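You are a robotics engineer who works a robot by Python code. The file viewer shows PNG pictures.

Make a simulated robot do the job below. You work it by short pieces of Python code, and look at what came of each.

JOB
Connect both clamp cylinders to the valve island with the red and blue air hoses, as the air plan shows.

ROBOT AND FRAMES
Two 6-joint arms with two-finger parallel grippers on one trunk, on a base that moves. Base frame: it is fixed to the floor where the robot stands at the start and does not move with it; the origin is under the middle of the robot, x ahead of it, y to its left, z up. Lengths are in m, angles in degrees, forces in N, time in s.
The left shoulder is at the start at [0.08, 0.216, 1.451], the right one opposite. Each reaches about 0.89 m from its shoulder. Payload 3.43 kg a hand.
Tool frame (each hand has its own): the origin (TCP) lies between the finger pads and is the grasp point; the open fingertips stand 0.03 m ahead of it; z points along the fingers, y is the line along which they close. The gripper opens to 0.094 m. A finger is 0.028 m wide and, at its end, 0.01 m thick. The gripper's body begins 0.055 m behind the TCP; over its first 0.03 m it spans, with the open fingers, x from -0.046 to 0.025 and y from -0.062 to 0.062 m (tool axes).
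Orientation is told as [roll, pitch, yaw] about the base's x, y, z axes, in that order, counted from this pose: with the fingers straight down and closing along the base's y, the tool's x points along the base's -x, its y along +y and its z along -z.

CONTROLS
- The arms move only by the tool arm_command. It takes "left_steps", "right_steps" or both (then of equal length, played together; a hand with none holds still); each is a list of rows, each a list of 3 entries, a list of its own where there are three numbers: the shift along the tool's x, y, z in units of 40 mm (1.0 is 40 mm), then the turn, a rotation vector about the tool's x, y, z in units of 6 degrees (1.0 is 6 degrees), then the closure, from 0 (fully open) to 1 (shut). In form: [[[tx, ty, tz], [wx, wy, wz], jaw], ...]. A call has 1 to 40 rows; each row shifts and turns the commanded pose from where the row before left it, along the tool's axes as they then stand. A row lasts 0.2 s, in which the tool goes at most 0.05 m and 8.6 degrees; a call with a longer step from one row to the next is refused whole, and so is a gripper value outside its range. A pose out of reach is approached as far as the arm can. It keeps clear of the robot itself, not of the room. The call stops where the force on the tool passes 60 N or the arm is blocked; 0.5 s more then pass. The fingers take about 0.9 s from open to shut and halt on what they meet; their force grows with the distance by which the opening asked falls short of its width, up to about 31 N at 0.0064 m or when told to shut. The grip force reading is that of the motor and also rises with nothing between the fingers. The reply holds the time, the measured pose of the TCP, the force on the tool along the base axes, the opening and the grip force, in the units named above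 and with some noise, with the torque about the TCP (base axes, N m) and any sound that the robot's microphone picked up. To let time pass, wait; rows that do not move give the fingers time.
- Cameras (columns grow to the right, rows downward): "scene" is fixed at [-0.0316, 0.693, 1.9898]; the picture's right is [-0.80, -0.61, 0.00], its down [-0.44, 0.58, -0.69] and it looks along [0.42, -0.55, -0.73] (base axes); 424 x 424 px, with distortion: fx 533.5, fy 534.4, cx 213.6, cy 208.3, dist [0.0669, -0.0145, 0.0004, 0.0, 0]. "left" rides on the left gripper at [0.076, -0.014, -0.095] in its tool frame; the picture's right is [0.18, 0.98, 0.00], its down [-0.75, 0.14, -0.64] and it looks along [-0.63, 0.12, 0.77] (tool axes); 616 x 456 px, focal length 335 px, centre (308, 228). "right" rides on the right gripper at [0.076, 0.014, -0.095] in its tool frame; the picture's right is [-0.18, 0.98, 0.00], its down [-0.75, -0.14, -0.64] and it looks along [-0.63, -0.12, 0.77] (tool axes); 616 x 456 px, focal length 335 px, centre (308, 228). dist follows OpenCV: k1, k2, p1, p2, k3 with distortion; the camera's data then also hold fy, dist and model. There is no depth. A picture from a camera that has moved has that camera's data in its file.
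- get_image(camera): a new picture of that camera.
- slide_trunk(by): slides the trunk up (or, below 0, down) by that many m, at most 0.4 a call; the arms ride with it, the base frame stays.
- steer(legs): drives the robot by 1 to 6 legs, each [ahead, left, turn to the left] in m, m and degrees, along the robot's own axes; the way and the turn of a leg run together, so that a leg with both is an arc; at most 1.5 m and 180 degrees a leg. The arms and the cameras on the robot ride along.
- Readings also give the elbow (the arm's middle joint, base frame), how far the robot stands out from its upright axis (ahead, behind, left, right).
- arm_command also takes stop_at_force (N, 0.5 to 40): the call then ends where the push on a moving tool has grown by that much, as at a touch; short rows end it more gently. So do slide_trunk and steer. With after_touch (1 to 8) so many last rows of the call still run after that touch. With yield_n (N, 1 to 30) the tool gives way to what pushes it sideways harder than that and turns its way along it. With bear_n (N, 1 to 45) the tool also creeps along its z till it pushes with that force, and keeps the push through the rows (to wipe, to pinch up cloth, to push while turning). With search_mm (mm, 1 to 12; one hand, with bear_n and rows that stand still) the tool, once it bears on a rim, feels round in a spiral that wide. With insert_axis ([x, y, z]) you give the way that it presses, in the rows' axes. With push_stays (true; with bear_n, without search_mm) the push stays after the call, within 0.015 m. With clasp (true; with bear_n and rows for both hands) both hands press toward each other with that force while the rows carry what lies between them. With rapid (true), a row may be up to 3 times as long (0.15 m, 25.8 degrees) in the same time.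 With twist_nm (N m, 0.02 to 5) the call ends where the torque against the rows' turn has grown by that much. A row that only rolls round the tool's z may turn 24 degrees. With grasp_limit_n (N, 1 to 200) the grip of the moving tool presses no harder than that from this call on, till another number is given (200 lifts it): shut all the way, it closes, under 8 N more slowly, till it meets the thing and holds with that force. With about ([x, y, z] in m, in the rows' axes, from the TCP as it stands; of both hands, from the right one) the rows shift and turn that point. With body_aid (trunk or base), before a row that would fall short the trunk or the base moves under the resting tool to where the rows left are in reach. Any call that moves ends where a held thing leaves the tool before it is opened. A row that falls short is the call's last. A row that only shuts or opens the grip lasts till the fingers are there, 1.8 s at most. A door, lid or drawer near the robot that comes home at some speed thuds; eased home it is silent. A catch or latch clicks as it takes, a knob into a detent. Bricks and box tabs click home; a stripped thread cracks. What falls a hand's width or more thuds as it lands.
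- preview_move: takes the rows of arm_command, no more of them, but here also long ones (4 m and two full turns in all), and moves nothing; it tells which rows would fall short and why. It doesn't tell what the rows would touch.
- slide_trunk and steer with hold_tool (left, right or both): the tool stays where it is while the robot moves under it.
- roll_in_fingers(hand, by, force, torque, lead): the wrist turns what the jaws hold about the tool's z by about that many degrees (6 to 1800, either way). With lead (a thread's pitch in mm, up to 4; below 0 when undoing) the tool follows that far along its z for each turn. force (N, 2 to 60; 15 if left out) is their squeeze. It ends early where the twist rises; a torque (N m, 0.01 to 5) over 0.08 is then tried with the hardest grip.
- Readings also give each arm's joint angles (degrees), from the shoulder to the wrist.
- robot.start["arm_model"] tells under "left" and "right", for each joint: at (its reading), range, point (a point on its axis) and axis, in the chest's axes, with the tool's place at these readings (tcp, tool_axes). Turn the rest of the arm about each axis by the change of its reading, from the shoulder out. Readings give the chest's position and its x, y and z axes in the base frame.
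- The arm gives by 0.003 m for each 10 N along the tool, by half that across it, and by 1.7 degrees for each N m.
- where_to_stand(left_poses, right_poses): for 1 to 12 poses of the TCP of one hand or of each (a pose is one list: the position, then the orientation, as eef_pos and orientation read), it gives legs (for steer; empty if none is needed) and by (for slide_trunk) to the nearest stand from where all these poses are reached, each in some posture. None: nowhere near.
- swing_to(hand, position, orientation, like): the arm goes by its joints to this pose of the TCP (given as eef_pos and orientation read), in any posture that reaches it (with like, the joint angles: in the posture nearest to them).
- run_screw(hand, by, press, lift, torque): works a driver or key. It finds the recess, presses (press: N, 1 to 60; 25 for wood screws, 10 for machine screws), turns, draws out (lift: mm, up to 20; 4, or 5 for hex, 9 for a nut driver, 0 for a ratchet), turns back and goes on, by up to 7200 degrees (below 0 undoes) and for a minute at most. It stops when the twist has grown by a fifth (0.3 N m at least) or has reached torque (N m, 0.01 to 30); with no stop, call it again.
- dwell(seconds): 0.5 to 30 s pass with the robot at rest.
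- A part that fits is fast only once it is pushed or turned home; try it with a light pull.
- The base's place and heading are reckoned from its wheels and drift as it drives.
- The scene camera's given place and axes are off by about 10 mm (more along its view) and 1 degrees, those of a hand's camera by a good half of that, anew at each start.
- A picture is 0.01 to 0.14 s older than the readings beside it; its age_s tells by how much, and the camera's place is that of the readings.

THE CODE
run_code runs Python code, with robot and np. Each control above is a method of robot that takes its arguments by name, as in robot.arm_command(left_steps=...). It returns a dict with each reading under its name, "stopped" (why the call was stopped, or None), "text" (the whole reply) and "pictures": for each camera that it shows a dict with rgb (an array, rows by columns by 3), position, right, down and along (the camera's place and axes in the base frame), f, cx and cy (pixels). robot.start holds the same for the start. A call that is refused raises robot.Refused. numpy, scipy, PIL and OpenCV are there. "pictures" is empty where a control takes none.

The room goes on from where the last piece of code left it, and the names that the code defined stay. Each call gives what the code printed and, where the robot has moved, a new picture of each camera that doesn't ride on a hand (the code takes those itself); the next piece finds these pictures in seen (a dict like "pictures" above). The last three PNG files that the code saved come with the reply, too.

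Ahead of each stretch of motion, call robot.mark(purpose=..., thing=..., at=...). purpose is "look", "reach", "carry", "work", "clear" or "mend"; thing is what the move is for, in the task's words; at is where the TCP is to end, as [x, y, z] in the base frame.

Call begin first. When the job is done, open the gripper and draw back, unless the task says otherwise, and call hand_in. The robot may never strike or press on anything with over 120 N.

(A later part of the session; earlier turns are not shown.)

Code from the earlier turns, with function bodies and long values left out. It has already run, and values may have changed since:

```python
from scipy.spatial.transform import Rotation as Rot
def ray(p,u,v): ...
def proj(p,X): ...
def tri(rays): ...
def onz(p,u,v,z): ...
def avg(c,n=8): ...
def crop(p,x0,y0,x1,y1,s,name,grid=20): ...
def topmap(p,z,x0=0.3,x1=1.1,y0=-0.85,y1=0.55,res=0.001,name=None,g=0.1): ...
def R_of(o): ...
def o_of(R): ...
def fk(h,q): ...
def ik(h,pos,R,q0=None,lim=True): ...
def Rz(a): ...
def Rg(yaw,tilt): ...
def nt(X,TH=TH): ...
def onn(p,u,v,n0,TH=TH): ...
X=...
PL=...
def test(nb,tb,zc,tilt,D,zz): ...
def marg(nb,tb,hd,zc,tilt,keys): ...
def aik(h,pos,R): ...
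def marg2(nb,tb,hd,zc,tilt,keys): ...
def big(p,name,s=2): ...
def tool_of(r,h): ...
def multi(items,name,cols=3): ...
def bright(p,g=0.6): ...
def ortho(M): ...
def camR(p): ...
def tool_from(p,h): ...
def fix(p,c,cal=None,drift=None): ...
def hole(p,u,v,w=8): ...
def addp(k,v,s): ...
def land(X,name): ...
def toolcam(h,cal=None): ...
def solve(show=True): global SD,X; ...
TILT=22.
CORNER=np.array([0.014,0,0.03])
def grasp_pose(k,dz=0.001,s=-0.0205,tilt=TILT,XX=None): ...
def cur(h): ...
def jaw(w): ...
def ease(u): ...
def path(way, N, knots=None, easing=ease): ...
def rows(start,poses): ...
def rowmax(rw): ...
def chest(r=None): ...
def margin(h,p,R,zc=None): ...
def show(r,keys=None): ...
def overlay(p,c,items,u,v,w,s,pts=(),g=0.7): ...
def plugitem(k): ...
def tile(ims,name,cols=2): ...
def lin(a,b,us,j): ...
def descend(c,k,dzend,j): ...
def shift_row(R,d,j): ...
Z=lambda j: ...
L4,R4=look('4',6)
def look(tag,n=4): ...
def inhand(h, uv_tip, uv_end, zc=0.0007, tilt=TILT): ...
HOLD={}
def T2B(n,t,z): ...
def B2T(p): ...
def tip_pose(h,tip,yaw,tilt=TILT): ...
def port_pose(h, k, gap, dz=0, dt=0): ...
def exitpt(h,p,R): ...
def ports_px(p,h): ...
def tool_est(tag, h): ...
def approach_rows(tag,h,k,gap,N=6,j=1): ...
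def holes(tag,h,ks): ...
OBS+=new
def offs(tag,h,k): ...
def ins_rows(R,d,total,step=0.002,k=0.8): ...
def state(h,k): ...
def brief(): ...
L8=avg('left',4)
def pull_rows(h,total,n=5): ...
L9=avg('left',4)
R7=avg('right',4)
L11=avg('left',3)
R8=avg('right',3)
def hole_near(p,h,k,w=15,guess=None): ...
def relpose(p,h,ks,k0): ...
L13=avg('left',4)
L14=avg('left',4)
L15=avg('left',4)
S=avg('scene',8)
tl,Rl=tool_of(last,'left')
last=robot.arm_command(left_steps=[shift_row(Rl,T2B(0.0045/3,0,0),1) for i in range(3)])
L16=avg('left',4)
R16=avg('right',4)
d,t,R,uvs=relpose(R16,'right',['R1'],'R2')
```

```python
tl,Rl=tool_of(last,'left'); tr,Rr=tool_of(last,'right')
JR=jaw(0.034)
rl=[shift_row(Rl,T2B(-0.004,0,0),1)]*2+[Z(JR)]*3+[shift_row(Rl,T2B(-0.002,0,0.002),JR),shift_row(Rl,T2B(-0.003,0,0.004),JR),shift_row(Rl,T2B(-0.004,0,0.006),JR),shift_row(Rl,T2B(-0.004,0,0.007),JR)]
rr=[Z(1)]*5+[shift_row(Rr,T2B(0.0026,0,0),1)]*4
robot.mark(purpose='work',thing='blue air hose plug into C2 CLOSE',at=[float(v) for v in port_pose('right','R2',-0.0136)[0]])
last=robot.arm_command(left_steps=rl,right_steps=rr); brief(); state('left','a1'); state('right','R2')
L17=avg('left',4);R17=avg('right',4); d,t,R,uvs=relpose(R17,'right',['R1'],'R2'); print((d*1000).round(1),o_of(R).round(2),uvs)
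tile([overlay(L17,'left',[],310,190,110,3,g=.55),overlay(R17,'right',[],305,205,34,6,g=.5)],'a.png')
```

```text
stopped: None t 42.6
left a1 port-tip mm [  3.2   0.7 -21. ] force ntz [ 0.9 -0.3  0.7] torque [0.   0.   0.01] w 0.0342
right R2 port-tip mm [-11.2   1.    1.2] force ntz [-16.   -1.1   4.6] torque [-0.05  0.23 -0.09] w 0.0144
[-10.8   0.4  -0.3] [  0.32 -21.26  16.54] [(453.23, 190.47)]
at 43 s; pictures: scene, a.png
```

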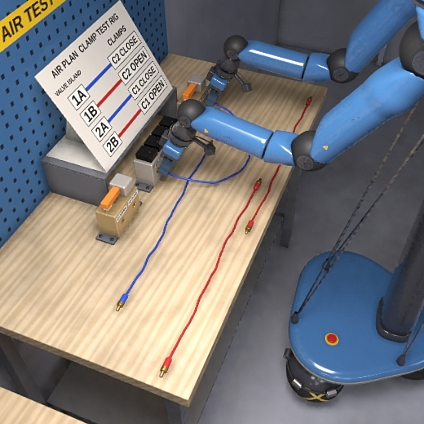

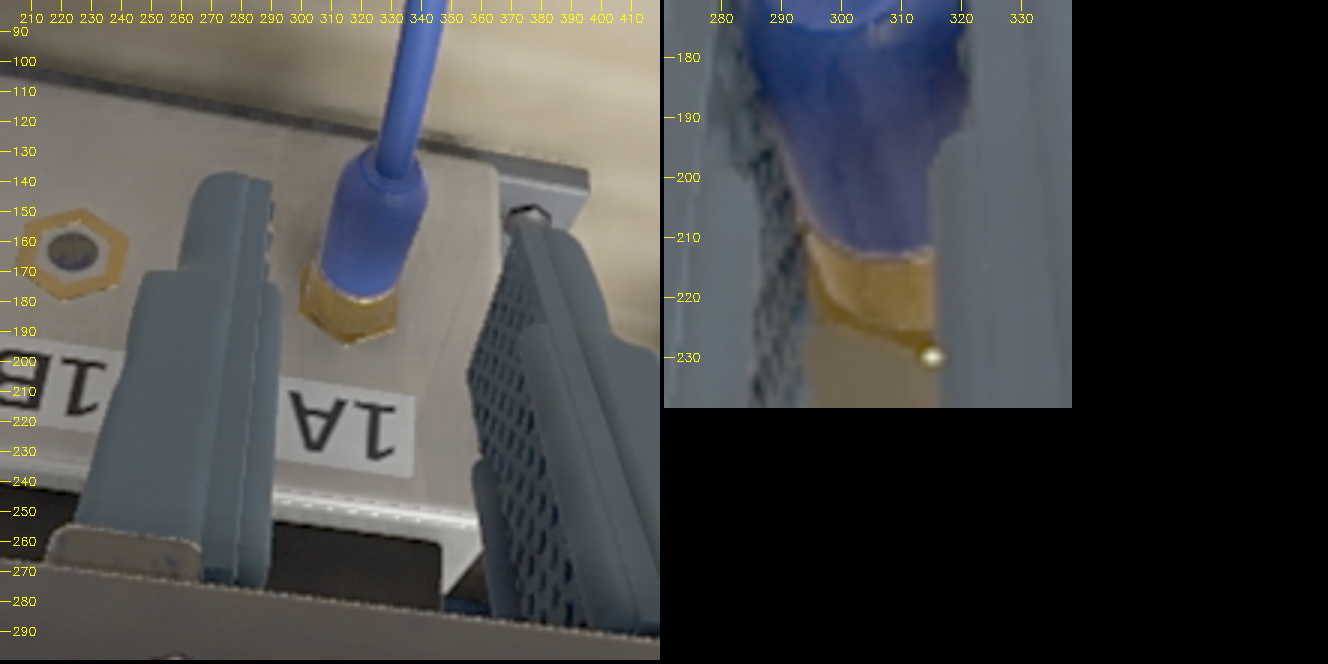

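```python
def tp(n,t,z,yaw,tilt=TILT):
    # pose from the finger corner in bench axes
    R=Rg(X['TH'][0]+yaw,tilt); return T2B(n,t,z)-R@CORNER,R
def corner(p,R): return B2T(p+R@CORNER)
def report(pl,pr,zc=None):
    for a,b in zip(pl,pr):
        print(corner(*a[:2]).round(3),round(o_of(a[1])[2]-X['TH'][0]),margin('left',*a[:2],zc),'|',corner(*b[:2]).round(3),round(o_of(b[1])[2]-X['TH'][0]),margin('right',*b[:2],zc))
cl=cur('left'); tr,Rr=tool_of(last,'right')
cr=(cur('right')[0],Rg(o_of(Rr)[2],TILT))
print(corner(*cl),corner(*cr))
gl,gr=grasp_pose('BAl',dz=0.12),grasp_pose('BAr',dz=0.12)
N=20
pl=path([(*cl,JR),(*tp(0.685,-0.31,0.955,6),JR),(*tp(0.63,-0.12,0.98,45),JR),(*gl,JR)],N,[0,0.17,0.55,1])
pr=path([(*cr,JR),(*tp(0.695,-0.69,0.945,-4),JR),(*tp(0.655,-0.63,0.98,-40),JR),(*gr,JR)],N,[0,0.17,0.55,1])
rl=[Z(JR)]*4+rows(cl,pl); rr=[shift_row(Rr,T2B(-0.0035,0,0),1)]*2+[Z(JR)]*2+rows(cr,pr)
print(rowmax(rl),rowmax(rr)); report(pl,pr)
print(robot.preview_move(left_steps=rl,right_steps=rr)['text'])
```

```text
[ 0.7111 -0.3294  0.9215] [ 0.7209 -0.6927  0.9037]
(np.float64(0.0429), np.float64(8.12)) (np.float64(0.0157), np.float64(7.72))
[ 0.709 -0.329  0.926] 0 (0.096, 76.5) | [ 0.718 -0.693  0.909] 0 (0.111, 76.3)
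[ 0.704 -0.326  0.932] 1 (0.103, 78.1) | [ 0.713 -0.693  0.917] 0 (0.119, 78.1)
[ 0.699 -0.322  0.941] 2 (0.112, 80.1) | [ 0.708 -0.693  0.927] -1 (0.129, 80.3)
[ 0.692 -0.316  0.949] 4 (0.122, 82.4) | [ 0.701 -0.692  0.938] -3 (0.14, 82.7)
[ 0.683 -0.308  0.956] 6 (0.133, 84.4) | [ 0.694 -0.69   0.946] -4 (0.15, 84.8)
[ 0.673 -0.291  0.962] 10 (0.145, 86.3) | [ 0.685 -0.685  0.954] -8 (0.16, 87.0)
[ 0.661 -0.263  0.968] 16 (0.156, 88.3) | [ 0.677 -0.677  0.962] -13 (0.169, 89.4)
[ 0.649 -0.226  0.973] 23 (0.165, 90.0) | [ 0.669 -0.665  0.97 ] -19 (0.175, 92.2)
[ 0.638 -0.185  0.977] 31 (0.168, 91.2) | [ 0.662 -0.653  0.976] -27 (0.176, 95.2)
[ 0.632 -0.145  0.979] 40 (0.164, 91.9) | [ 0.657 -0.639  0.979] -35 (0.172, 98.1)
[ 0.63  -0.112  0.98 ] 47 (0.154, 91.8) | [ 0.655 -0.627  0.98 ] -42 (0.164, 100.3)
[ 0.63  -0.082  0.98 ] 54 (0.142, 91.5) | [ 0.654 -0.613  0.98 ] -49 (0.154, 102.2)
[ 0.631 -0.053  0.98 ] 61 (0.128, 91.1) | [ 0.655 -0.599  0.98 ] -55 (0.141, 104.0)
[ 0.632 -0.026  0.98 ] 67 (0.112, 90.4) | [ 0.656 -0.584  0.98 ] -61 (0.127, 105.6)
[ 0.634 -0.002  0.98 ] 73 (0.096, 89.6) | [ 0.658 -0.569  0.98 ] -67 (0.113, 106.8)
[0.637 0.02  0.98 ] 78 (0.081, 88.6) | [ 0.66  -0.554  0.98 ] -73 (0.099, 107.6)
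[0.641 0.038 0.98 ] 83 (0.066, 87.3) | [ 0.663 -0.541  0.98 ] -77 (0.085, 108.1)
[0.644 0.053 0.98 ] 87 (0.053, 86.0) | [ 0.666 -0.53   0.98 ] -81 (0.074, 108.1)
[0.647 0.065 0.98 ] 90 (0.042, 84.7) | [ 0.668 -0.522  0.98 ] -84 (0.065, 108.0)
[0.649 0.072 0.98 ] 92 (0.035, 83.6) | [ 0.67  -0.516  0.98 ] -86 (0.059, 107.8)
every row is in reach
at 43 s; pictures: scene
```

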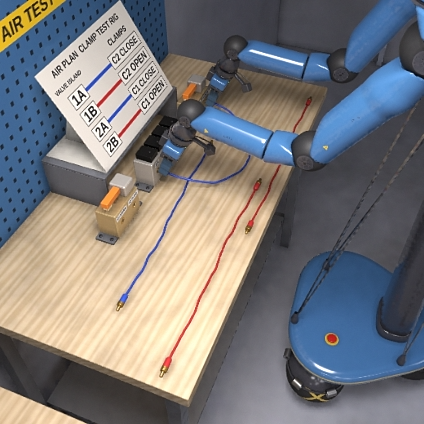

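```python
robot.mark(purpose='clear',thing='blue air hose at C2 CLOSE',at=[float(v) for v in cr[0]])
last=robot.arm_command(left_steps=rl[:4],right_steps=rr[:4]); brief(); state('right','R2')
assert last['right_width']>0.028
robot.mark(purpose='reach',thing='second blue air hose, both plugs',at=[float(v) for v in grasp_pose('BAl')[0]])
last=robot.arm_command(left_steps=rl[4:],right_steps=rr[4:]); brief()
L18,R18=look('18',3)
print(corner(*cur('left')),corner(*cur('right')))
big(L18,'a.png');big(R18,'b.png')
```

```text
stopped: None t 44.8
  > left_mean force: [-0.14, 0.1, 0.02]
  > right_mean force: [-0.37, -0.04, -0.02]
right R2 port-tip mm [-12.2   1.7  -0.4] force ntz [ 0.1 -0.2  0.6] torque [0.01 0.03 0.01] w 0.0343
stopped: None t 49.3
[0.6483 0.0718 0.9811] [ 0.6693 -0.5162  0.9795]
at 49 s; pictures: scene, a.png, b.png
```

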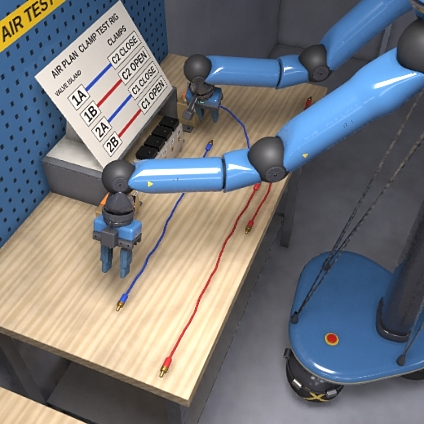

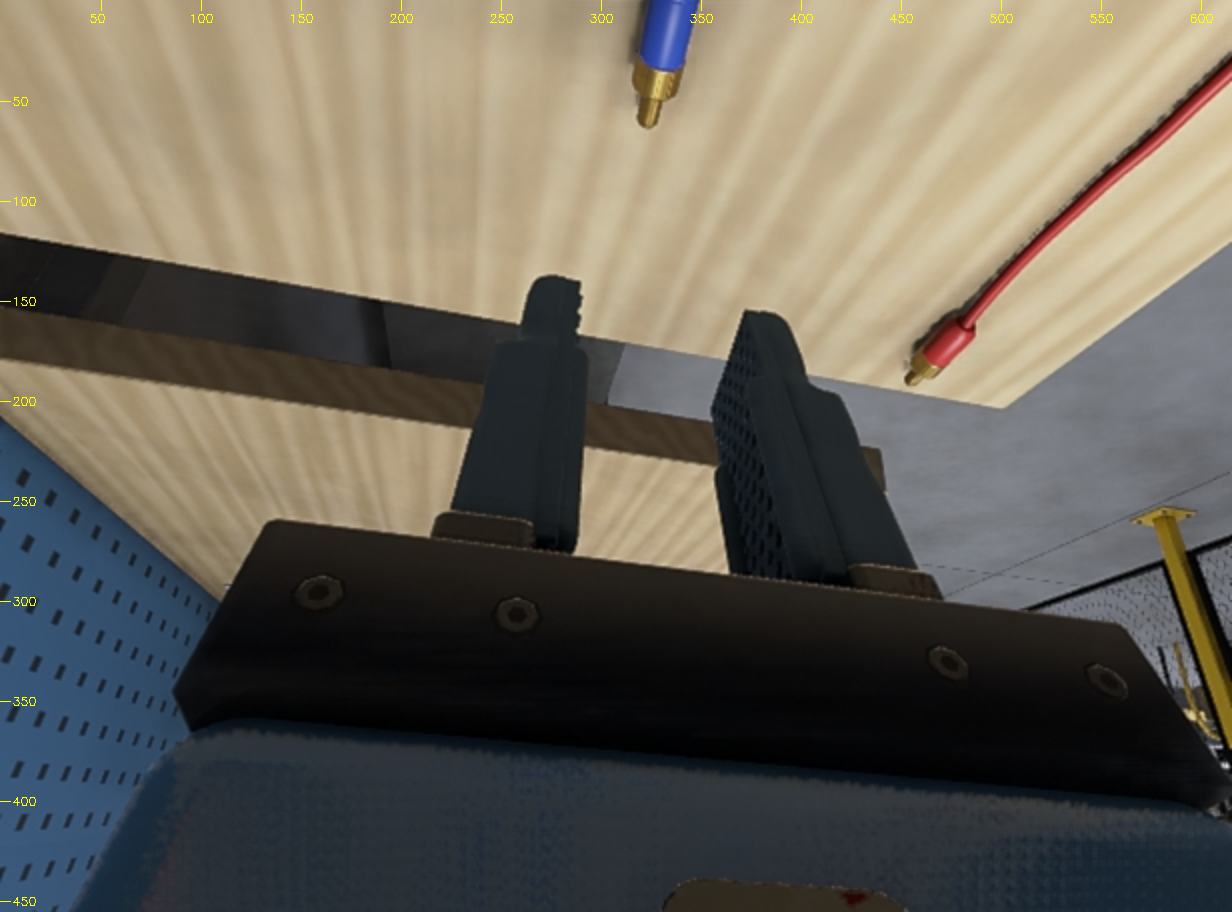

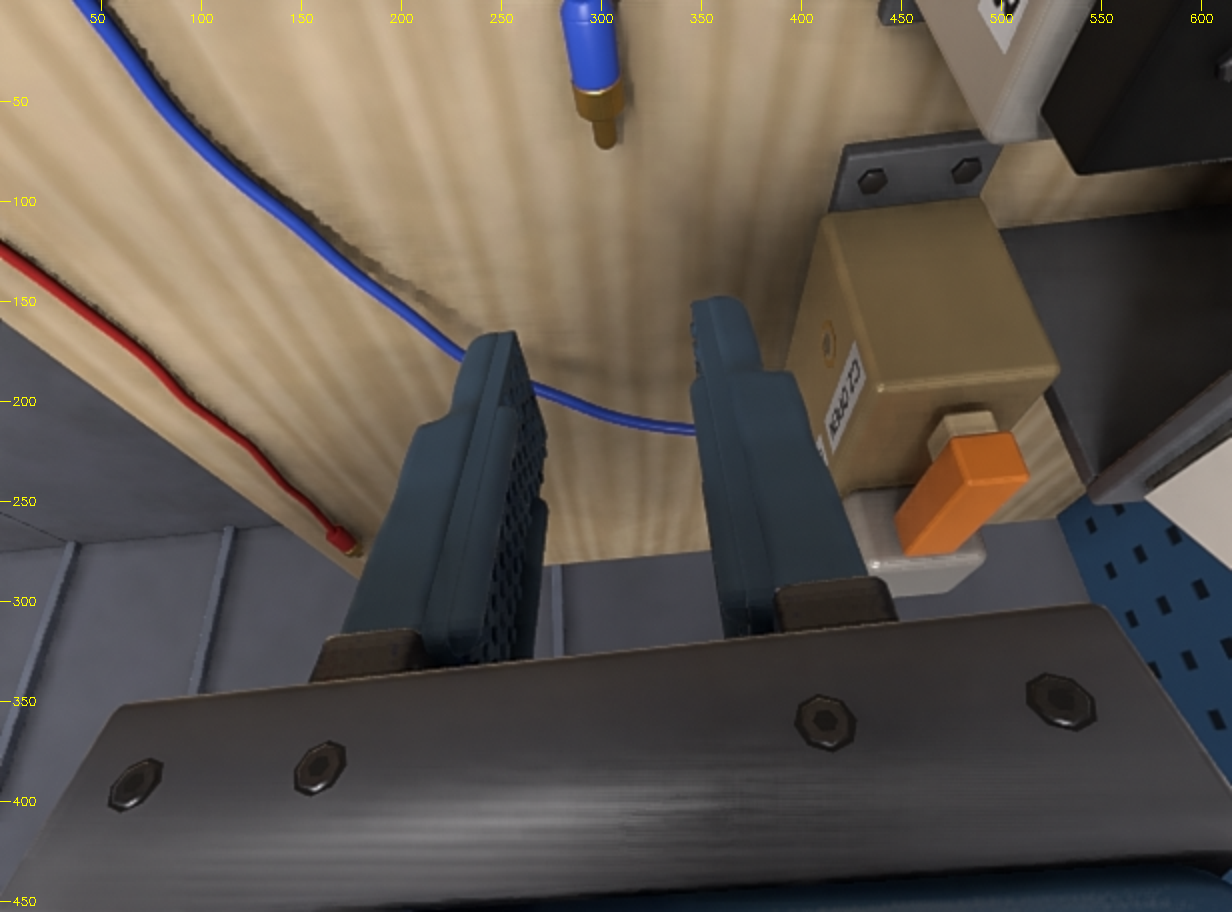

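```python
last=robot.slide_trunk(by=-0.08); brief(); print(last['chest position'])
L19,R19=look('19',4)
print(corner(*cur('left')),corner(*cur('right')))
def pov(p,h,k,w=48,s=7):
    u,v=proj(fix(p,h),land(X,k+'.mid'))[0]; return overlay(p,h,[plugitem(k)],u,v,w,s)
tile([pov(L19,'left','BAl'),pov(R19,'right','BAr'),pov(L18,'left','BAl'),pov(R18,'right','BAr')],'a.png')
tile([pov(L18,'left','RAl',30,10),pov(R18,'right','RBr',20,15),pov(L19,'left','RAl',30,10),pov(R19,'right','RBr',20,15)],'b.png')
```

```text
stopped: None t 50.8
[0.2157, -0.4791, 1.3706]
[0.6498 0.0722 0.9026] [ 0.6696 -0.5162  0.8995]
at 51 s; pictures: scene, a.png, b.png
```

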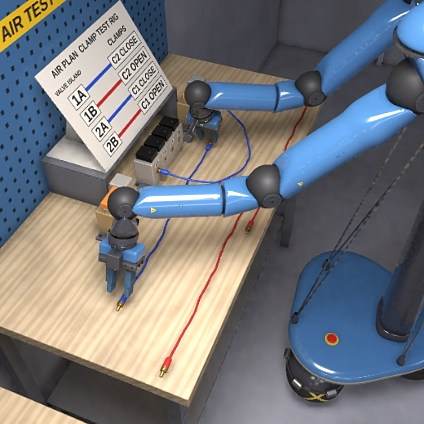

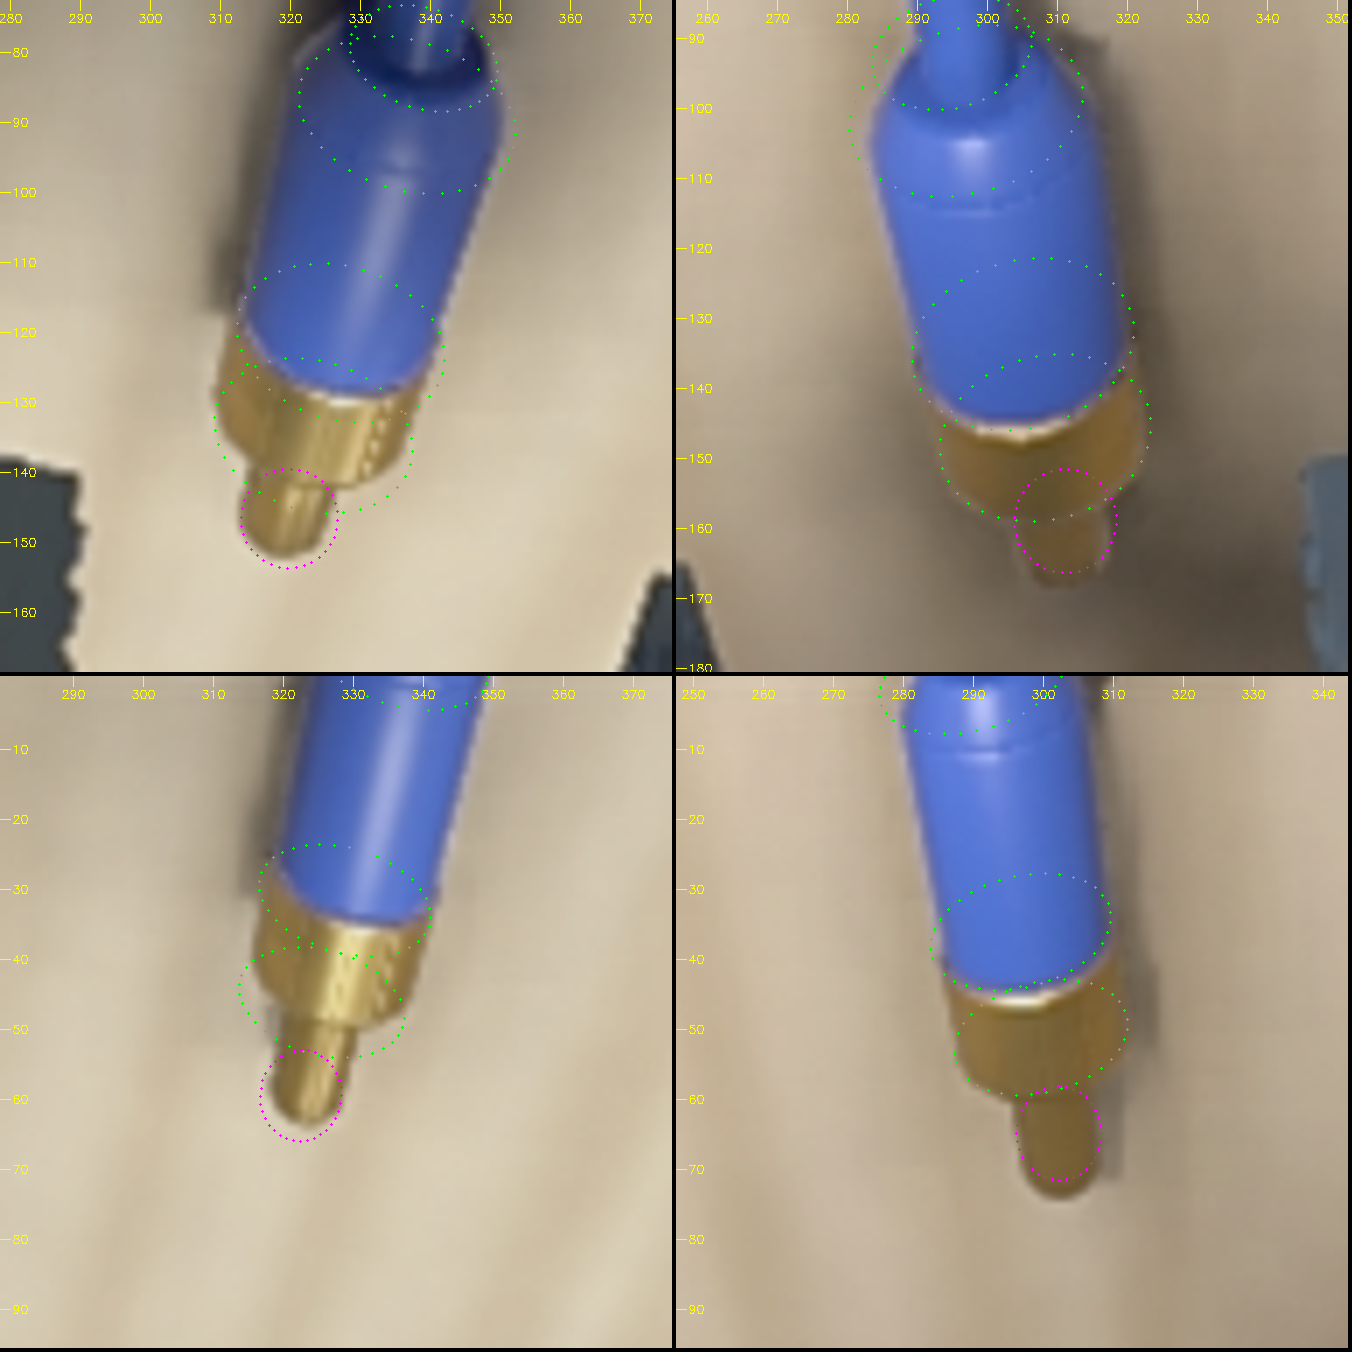

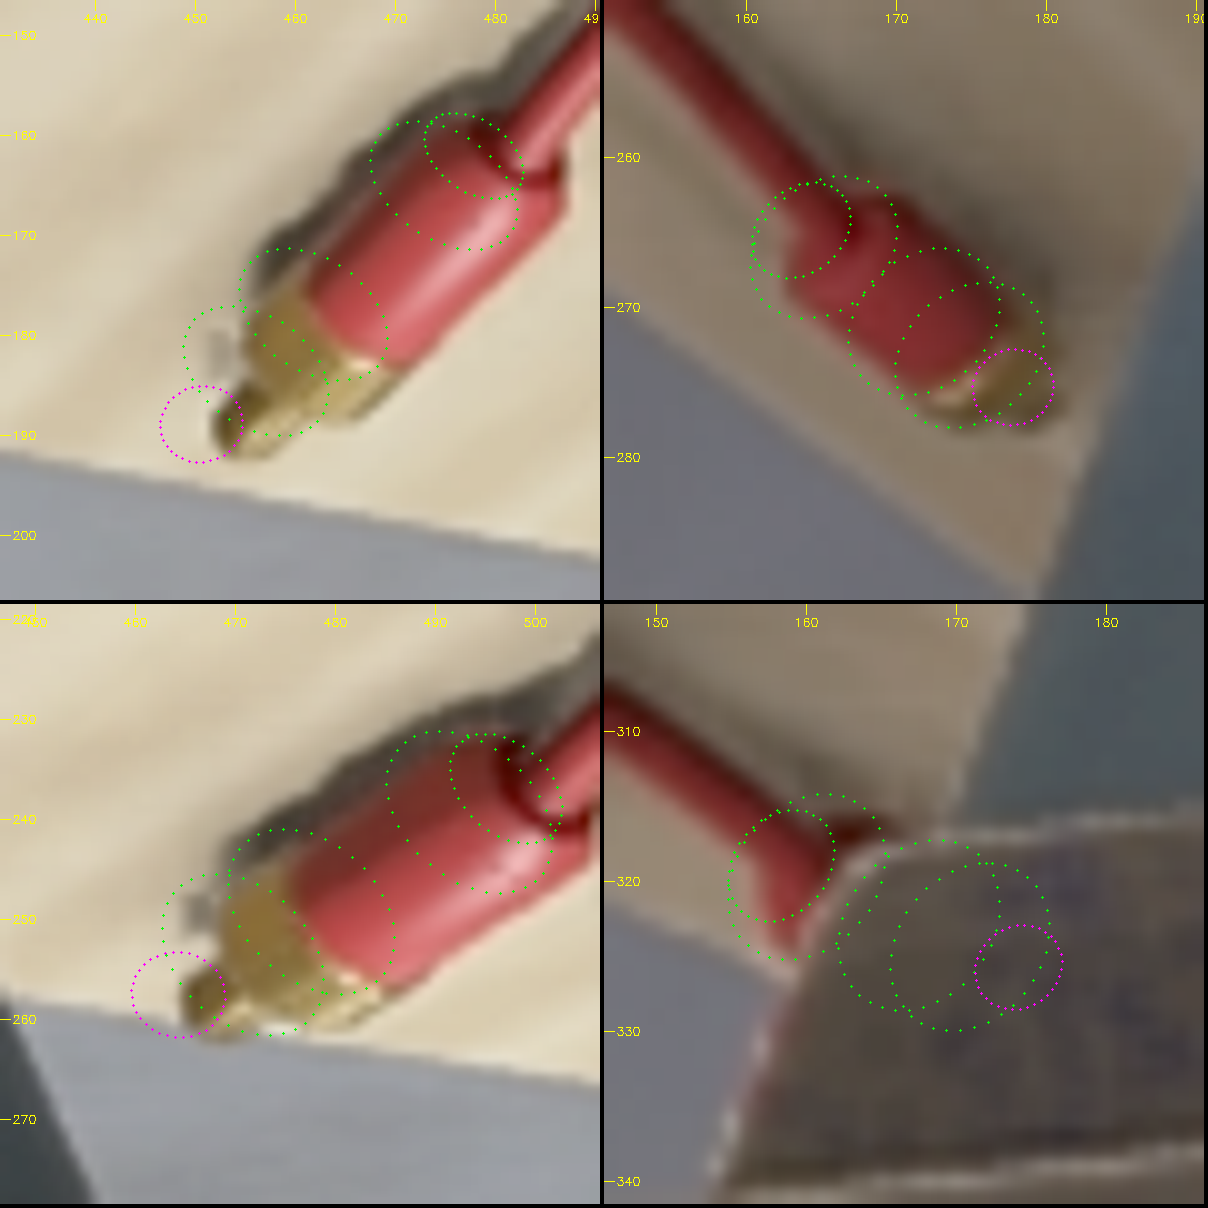

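```python
OBS+=[('L19','BAl.tip',(319.3,145.7),.7),('L19','BAl.end',(338,77.7),.8),('L18','BAl.tip',(323.3,57.8),.7),('R19','BAr.tip',(311,162),.7),('R19','BAr.end',(297,94.3),.8),('R18','BAr.tip',(302.5,68.2),.7),
('L18','RAl.tip',(455,188.8),.7),('L18','RAl.end',(482,161.3),.8),('L19','RAl.tip',(468.5,258.2),.7),('L19','RAl.end',(501,236.7),.8),('R18','RBr.tip',(178.7,276),.7),('R18','RBr.end',(165,264.3),.8)]
import time; t0=time.time()
solve(show=['left','right','TH','zt','n0','zp','BAl','BAr','RAl','RBr']); print(time.time()-t0)
def go_down(tl,kl,tr,kr,j,N=7):
    out=[]
    for tag,h,k in[(tl,'left',kl),(tr,'right',kr)]:
        c=tool_est(tag,h); g=grasp_pose(k,dz=0.0008,s=-0.021); print(h,'move',(B2T(g[0]-c[0])*1000).round(1),'yaw',round(o_of(g[1])[2]-o_of(c[1])[2],1))
        ps=[]
        for u in ease(np.arange(1,N+1)/N):
            v=min(1,u*1.6); d=g[0]-c[0]
            ps.append((c[0]+d*[v,v,u],Rot.from_rotvec(Rot.from_matrix(g[1]@c[1].T).as_rotvec()*v).as_matrix()@c[1],j))
        out.append(rows(c,ps))
    return out
rl,rr=go_down('L19','BAl','R19','BAr',JR)
last=robot.arm_command(left_steps=rl,right_steps=rr); brief()
print(last['left_ft_force'],last['right_ft_force'])
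L20,R20=look('20',4)
print(corner(*cur('left')),corner(*cur('right')))
tile([overlay(L20,'left',[],322,190,56,6,g=.6),overlay(R20,'right',[],305,195,56,6,g=.6)],'a.png')
```

```text
cost 25.75224569188592 91
left [-0.0072  0.0028 -0.0059 -0.0024 -0.005   0.0011] +- [0.0004 0.0005 0.0007 0.0027 0.002  0.0014]
right [-0.0004 -0.0035  0.0028 -0.0012  0.0074 -0.005 ] +- [0.0003 0.0005 0.0007 0.0029 0.0023 0.0022]
TH [16.389] +- [0.186]
zt [0.86] +- [0.0005]
n0 [0.7516] +- [0.0015]
zp [0.909] +- [0.0007]
BAl [  0.5968   0.27   108.6471] +- [0.0007 0.0011 0.6095]
BAr [  0.7958  -0.3252 -70.8505] +- [0.0006 0.0009 0.6168]
RAl [  0.4028   0.3296 107.9726] +- [0.0014 0.0014 0.9046]
RBr [  0.6688  -0.718  -72.6892] +- [0.0013 0.0021 1.7718]
12.711086750030518
left move [ -0.2  -3.1 -41.5] yaw 0.7
right move [  0.8  -0.  -38.3] yaw -1.2
stopped: None t 52.6
[0.4, 0.1, 0.0] [1.2, 0.9, 0.3]
[0.6492 0.0675 0.8621] [ 0.67   -0.5154  0.86  ]
at 53 s; pictures: scene, a.png
```

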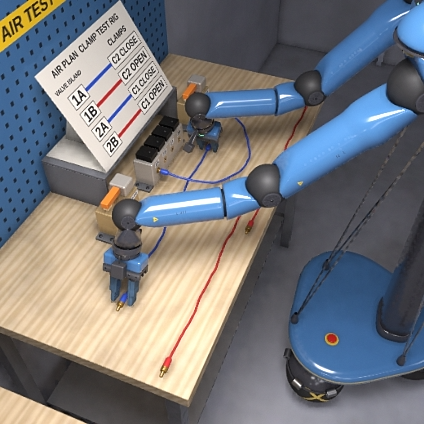

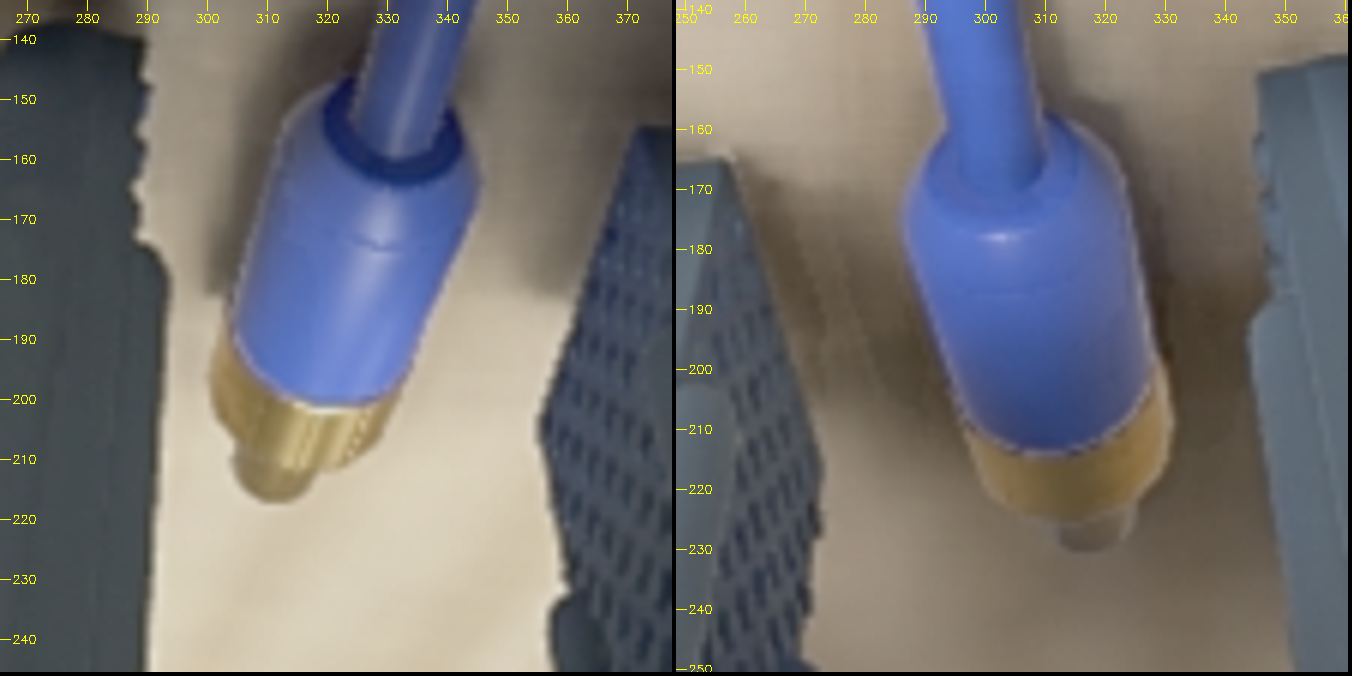

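```python
last=robot.arm_command(left_steps=[Z(1)],right_steps=[Z(1)]); brief(); print(last['left_width'],last['left_finger_force'],last['right_width'],last['right_finger_force'],last['left_ft_force'],last['right_ft_force'])
L21=avg('left',4);R21=avg('right',4)
print(corner(*cur('left')),corner(*cur('right')))
tile([overlay(L21,'left',[],322,190,56,6,g=.55),overlay(R21,'right',[],305,195,56,6,g=.55),overlay(L4,'left',[],322,190,56,6,g=.55),overlay(R4,'right',[],305,195,56,6,g=.55)],'a.png')
```

```text
stopped: None t 53.3
  > left_mean force: [-0.18, 0.06, 0.05]
  > right_mean force: [0.05, 0.02, 0.09]
0.0145 31.5 0.0144 31.4 [-0.1, 0.2, -0.7] [-0.1, -0.1, -0.4]
[0.6495 0.0677 0.8616] [ 0.6697 -0.5155  0.8601]
at 53 s; pictures: scene, a.png
```

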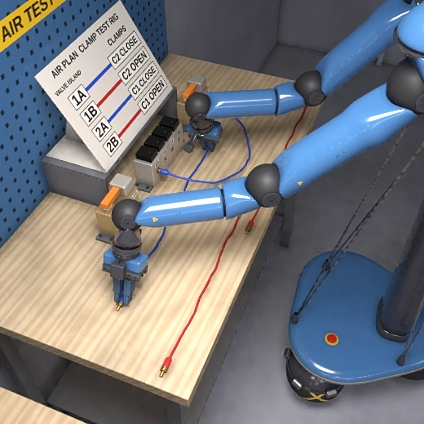

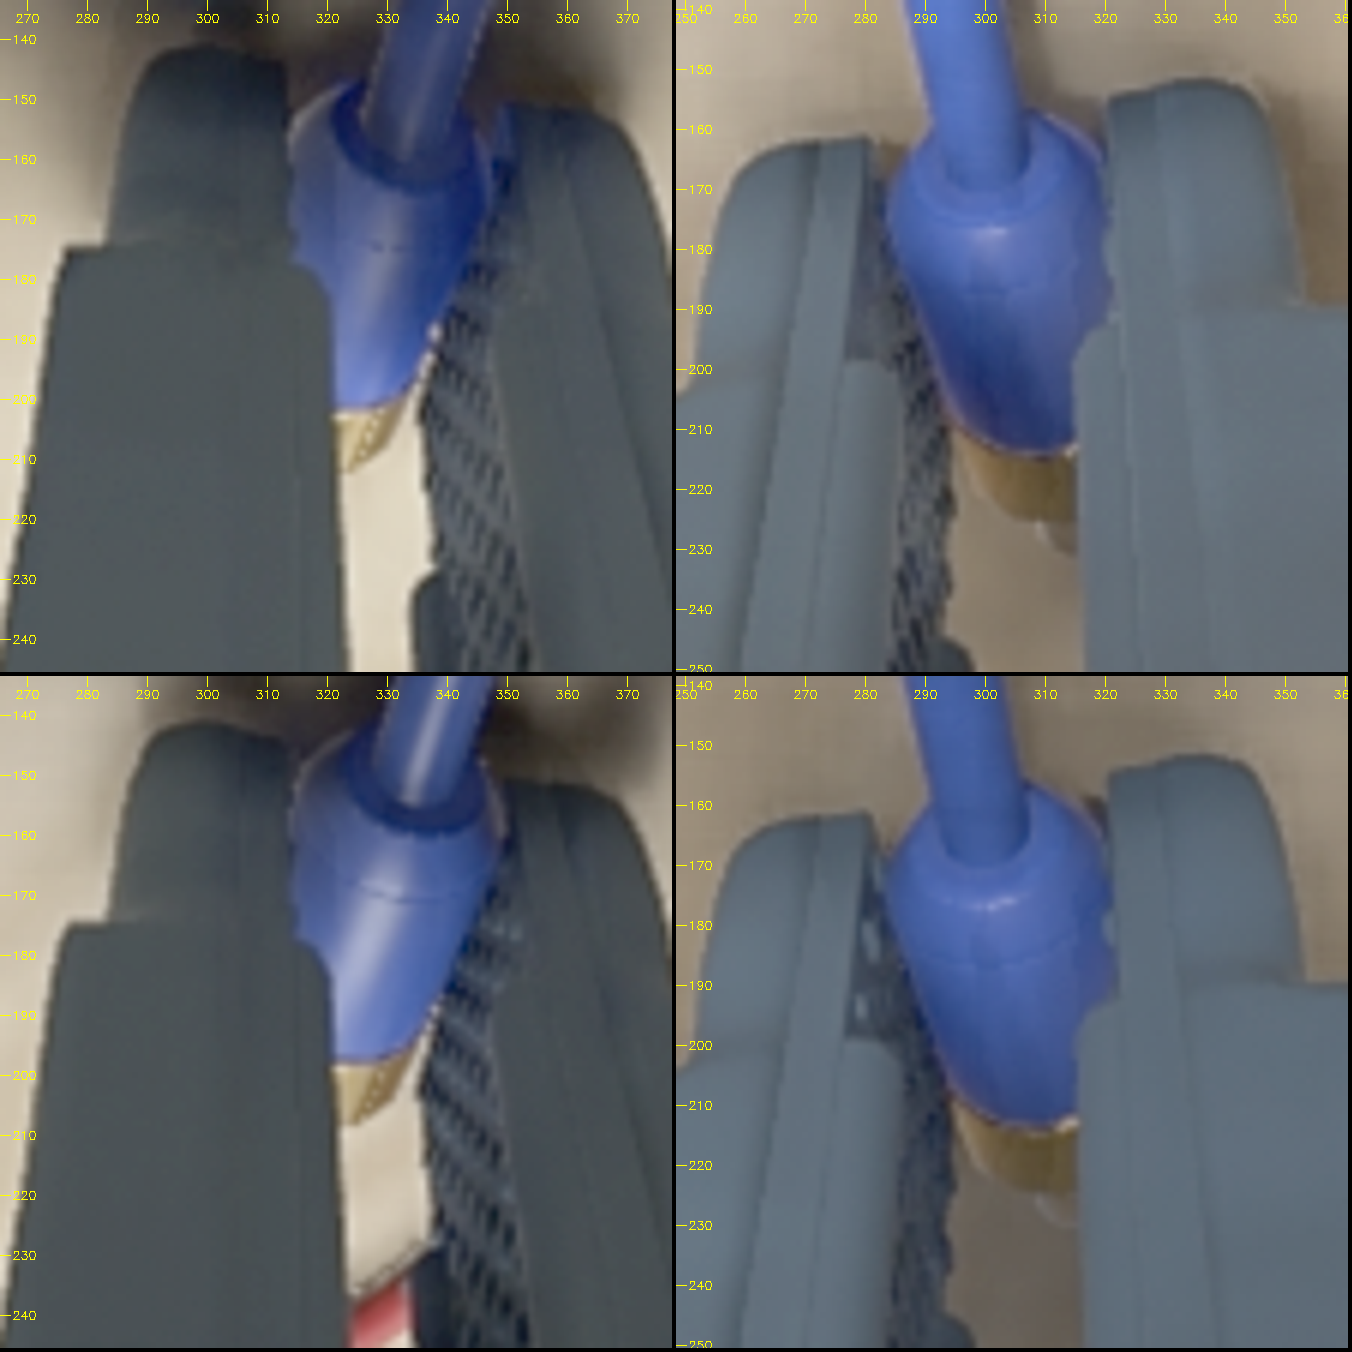

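```python
HOLD['left']=inhand('left',(312.5,210.4),(333.3,155),zc=0.0012)[0]; HOLD['right']=inhand('right',(315,223.5),(299,166.7),zc=0.0004)[0]
for h in HOLD: print(h,Rg(0,TILT)@(HOLD[h]-CORNER))
cl,cr=cur('left'),cur('right')
wl=[(*cl,1),(*tp(0.65,0.055,0.885,88),1),(*tp(0.662,-0.09,0.908,45),1),(*tp(0.678,-0.172,0.904,6),1),(*port_pose('left','L2',0.012),1)]
wr=[(*cr,1),(*tp(0.665,-0.512,0.885,-83),1),(*tp(0.655,-0.47,0.908,-42),1),(*tp(0.676,-0.434,0.904,-5),1),(*port_pose('right','a2',0.012),1)]
N=21; kn=[0,0.12,0.52,0.88,1]
pl=path(wl,N,kn);pr=path(wr,N,kn); rl,rr=rows(cl,pl),rows(cr,pr)
print(rowmax(rl),rowmax(rr)); report(pl,pr)
print(robot.preview_move(left_steps=rl,right_steps=rr)['text'])
```

```text
left [ 0.0428 -0.0004  0.0066]
right [ 0.0422 -0.0009  0.0074]
(np.float64(0.0281), np.float64(8.06)) (np.float64(0.0088), np.float64(7.72))
[0.649 0.067 0.865] 92 (0.025, 78.2) | [ 0.669 -0.515  0.864] -87 (0.047, 102.5)
[0.65  0.065 0.871] 91 (0.029, 79.7) | [ 0.668 -0.515  0.871] -86 (0.051, 103.7)
[0.65  0.061 0.879] 90 (0.035, 81.4) | [ 0.667 -0.514  0.878] -85 (0.055, 105.0)
[0.65  0.055 0.885] 88 (0.042, 83.0) | [ 0.665 -0.512  0.885] -83 (0.06, 106.0)
[0.651 0.045 0.889] 85 (0.051, 84.4) | [ 0.663 -0.509  0.89 ] -80 (0.066, 106.5)
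[0.651 0.029 0.894] 81 (0.063, 86.0) | [ 0.661 -0.505  0.894] -76 (0.072, 106.6)
[0.653 0.007 0.899] 74 (0.078, 87.5) | [ 0.658 -0.499  0.899] -70 (0.08, 106.3)
[ 0.655 -0.019  0.903] 67 (0.094, 88.7) | [ 0.656 -0.492  0.903] -63 (0.087, 105.5)
[ 0.657 -0.047  0.906] 59 (0.109, 89.5) | [ 0.655 -0.484  0.906] -55 (0.095, 104.2)
[ 0.66  -0.073  0.908] 51 (0.121, 89.8) | [ 0.654 -0.476  0.908] -48 (0.101, 102.5)
[ 0.662 -0.094  0.908] 44 (0.13, 89.7) | [ 0.655 -0.469  0.908] -41 (0.105, 100.6)
[ 0.664 -0.112  0.908] 36 (0.136, 89.5) | [ 0.658 -0.462  0.908] -33 (0.108, 98.4)
[ 0.666 -0.129  0.907] 28 (0.141, 89.3) | [ 0.661 -0.455  0.907] -26 (0.109, 96.1)
[ 0.668 -0.145  0.906] 21 (0.145, 89.1) | [ 0.665 -0.449  0.906] -19 (0.11, 93.9)
[ 0.67  -0.157  0.905] 15 (0.145, 89.0) | [ 0.669 -0.443  0.906] -13 (0.109, 91.9)
[ 0.674 -0.166  0.905] 10 (0.144, 88.8) | [ 0.672 -0.438  0.905] -8 (0.108, 90.4)
[ 0.678 -0.172  0.904] 6 (0.14, 88.5) | [ 0.676 -0.434  0.904] -5 (0.105, 89.2)
[ 0.683 -0.176  0.903] 3 (0.136, 88.2) | [ 0.681 -0.432  0.903] -3 (0.102, 88.1)
[ 0.688 -0.179  0.903] 2 (0.132, 87.8) | [ 0.686 -0.43   0.903] -1 (0.098, 87.1)
[ 0.691 -0.18   0.902] 1 (0.129, 87.5) | [ 0.691 -0.43   0.902] 0 (0.094, 86.3)
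[ 0.694 -0.181  0.902] 0 (0.126, 87.2) | [ 0.694 -0.429  0.902] 0 (0.092, 85.9)
every row is in reach
at 53 s; pictures: scene
```

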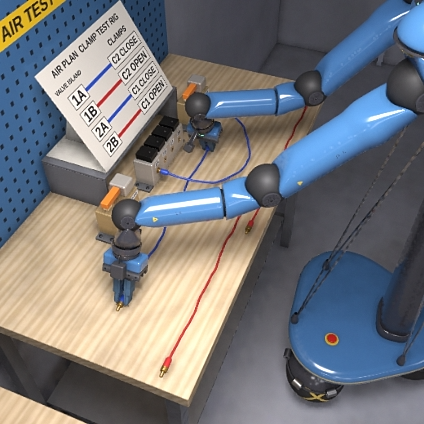

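```python
robot.mark(purpose='carry',thing='blue air hose to C1 CLOSE and 2A',at=[float(v) for v in port_pose('left','L2',0)[0]])
last=robot.arm_command(left_steps=rl,right_steps=rr); brief(); state('left','L2'); state('right','a2')
L22,R22=look('22',5)
big(bright(L22,.7),'a.png');big(bright(R22,.7),'b.png'); S=avg('scene',6); crop(S,90,90,320,320,5,'c.png')
print(ports_px(L22,'left'),ports_px(R22,'right'))
```

```text
stopped: None t 58.1
left L2 port-tip mm [16.9  0.1  3.6] force ntz [ 0.9 -0.3 -0.3] torque [-0.   -0.01 -0.02] w 0.0143
right a2 port-tip mm [17.   0.3 -0.8] force ntz [-0.3 -1.4  0.1] torque [ 0.01  0.01 -0.01] w 0.0143
{'L1': array([414.7, 242.5]), 'L2': array([307.4, 227.3]), 'a1': array([ 22.8, 186.7]), 'b1': array([-86.7, 171.1]), 'a2': array([-204.3,  154.4]), 'b2': array([-330.7,  136.5]), 'R1': array([-772.4,   73.5]), 'R2': array([-998.9,   41.2])} {'L1': array([1018.4,  142. ]), 'L2': array([848.1, 164.9]), 'a1': array([510.8, 210.1]), 'b1': array([410.7, 223.6]), 'a2': array([316.9, 236.2]), 'b2': array([228.8, 248. ]), 'R1': array([ -3.9, 279.2]), 'R2': array([-93.1, 291.2])}
at 58 s; pictures: scene, a.png, b.png, c.png
```

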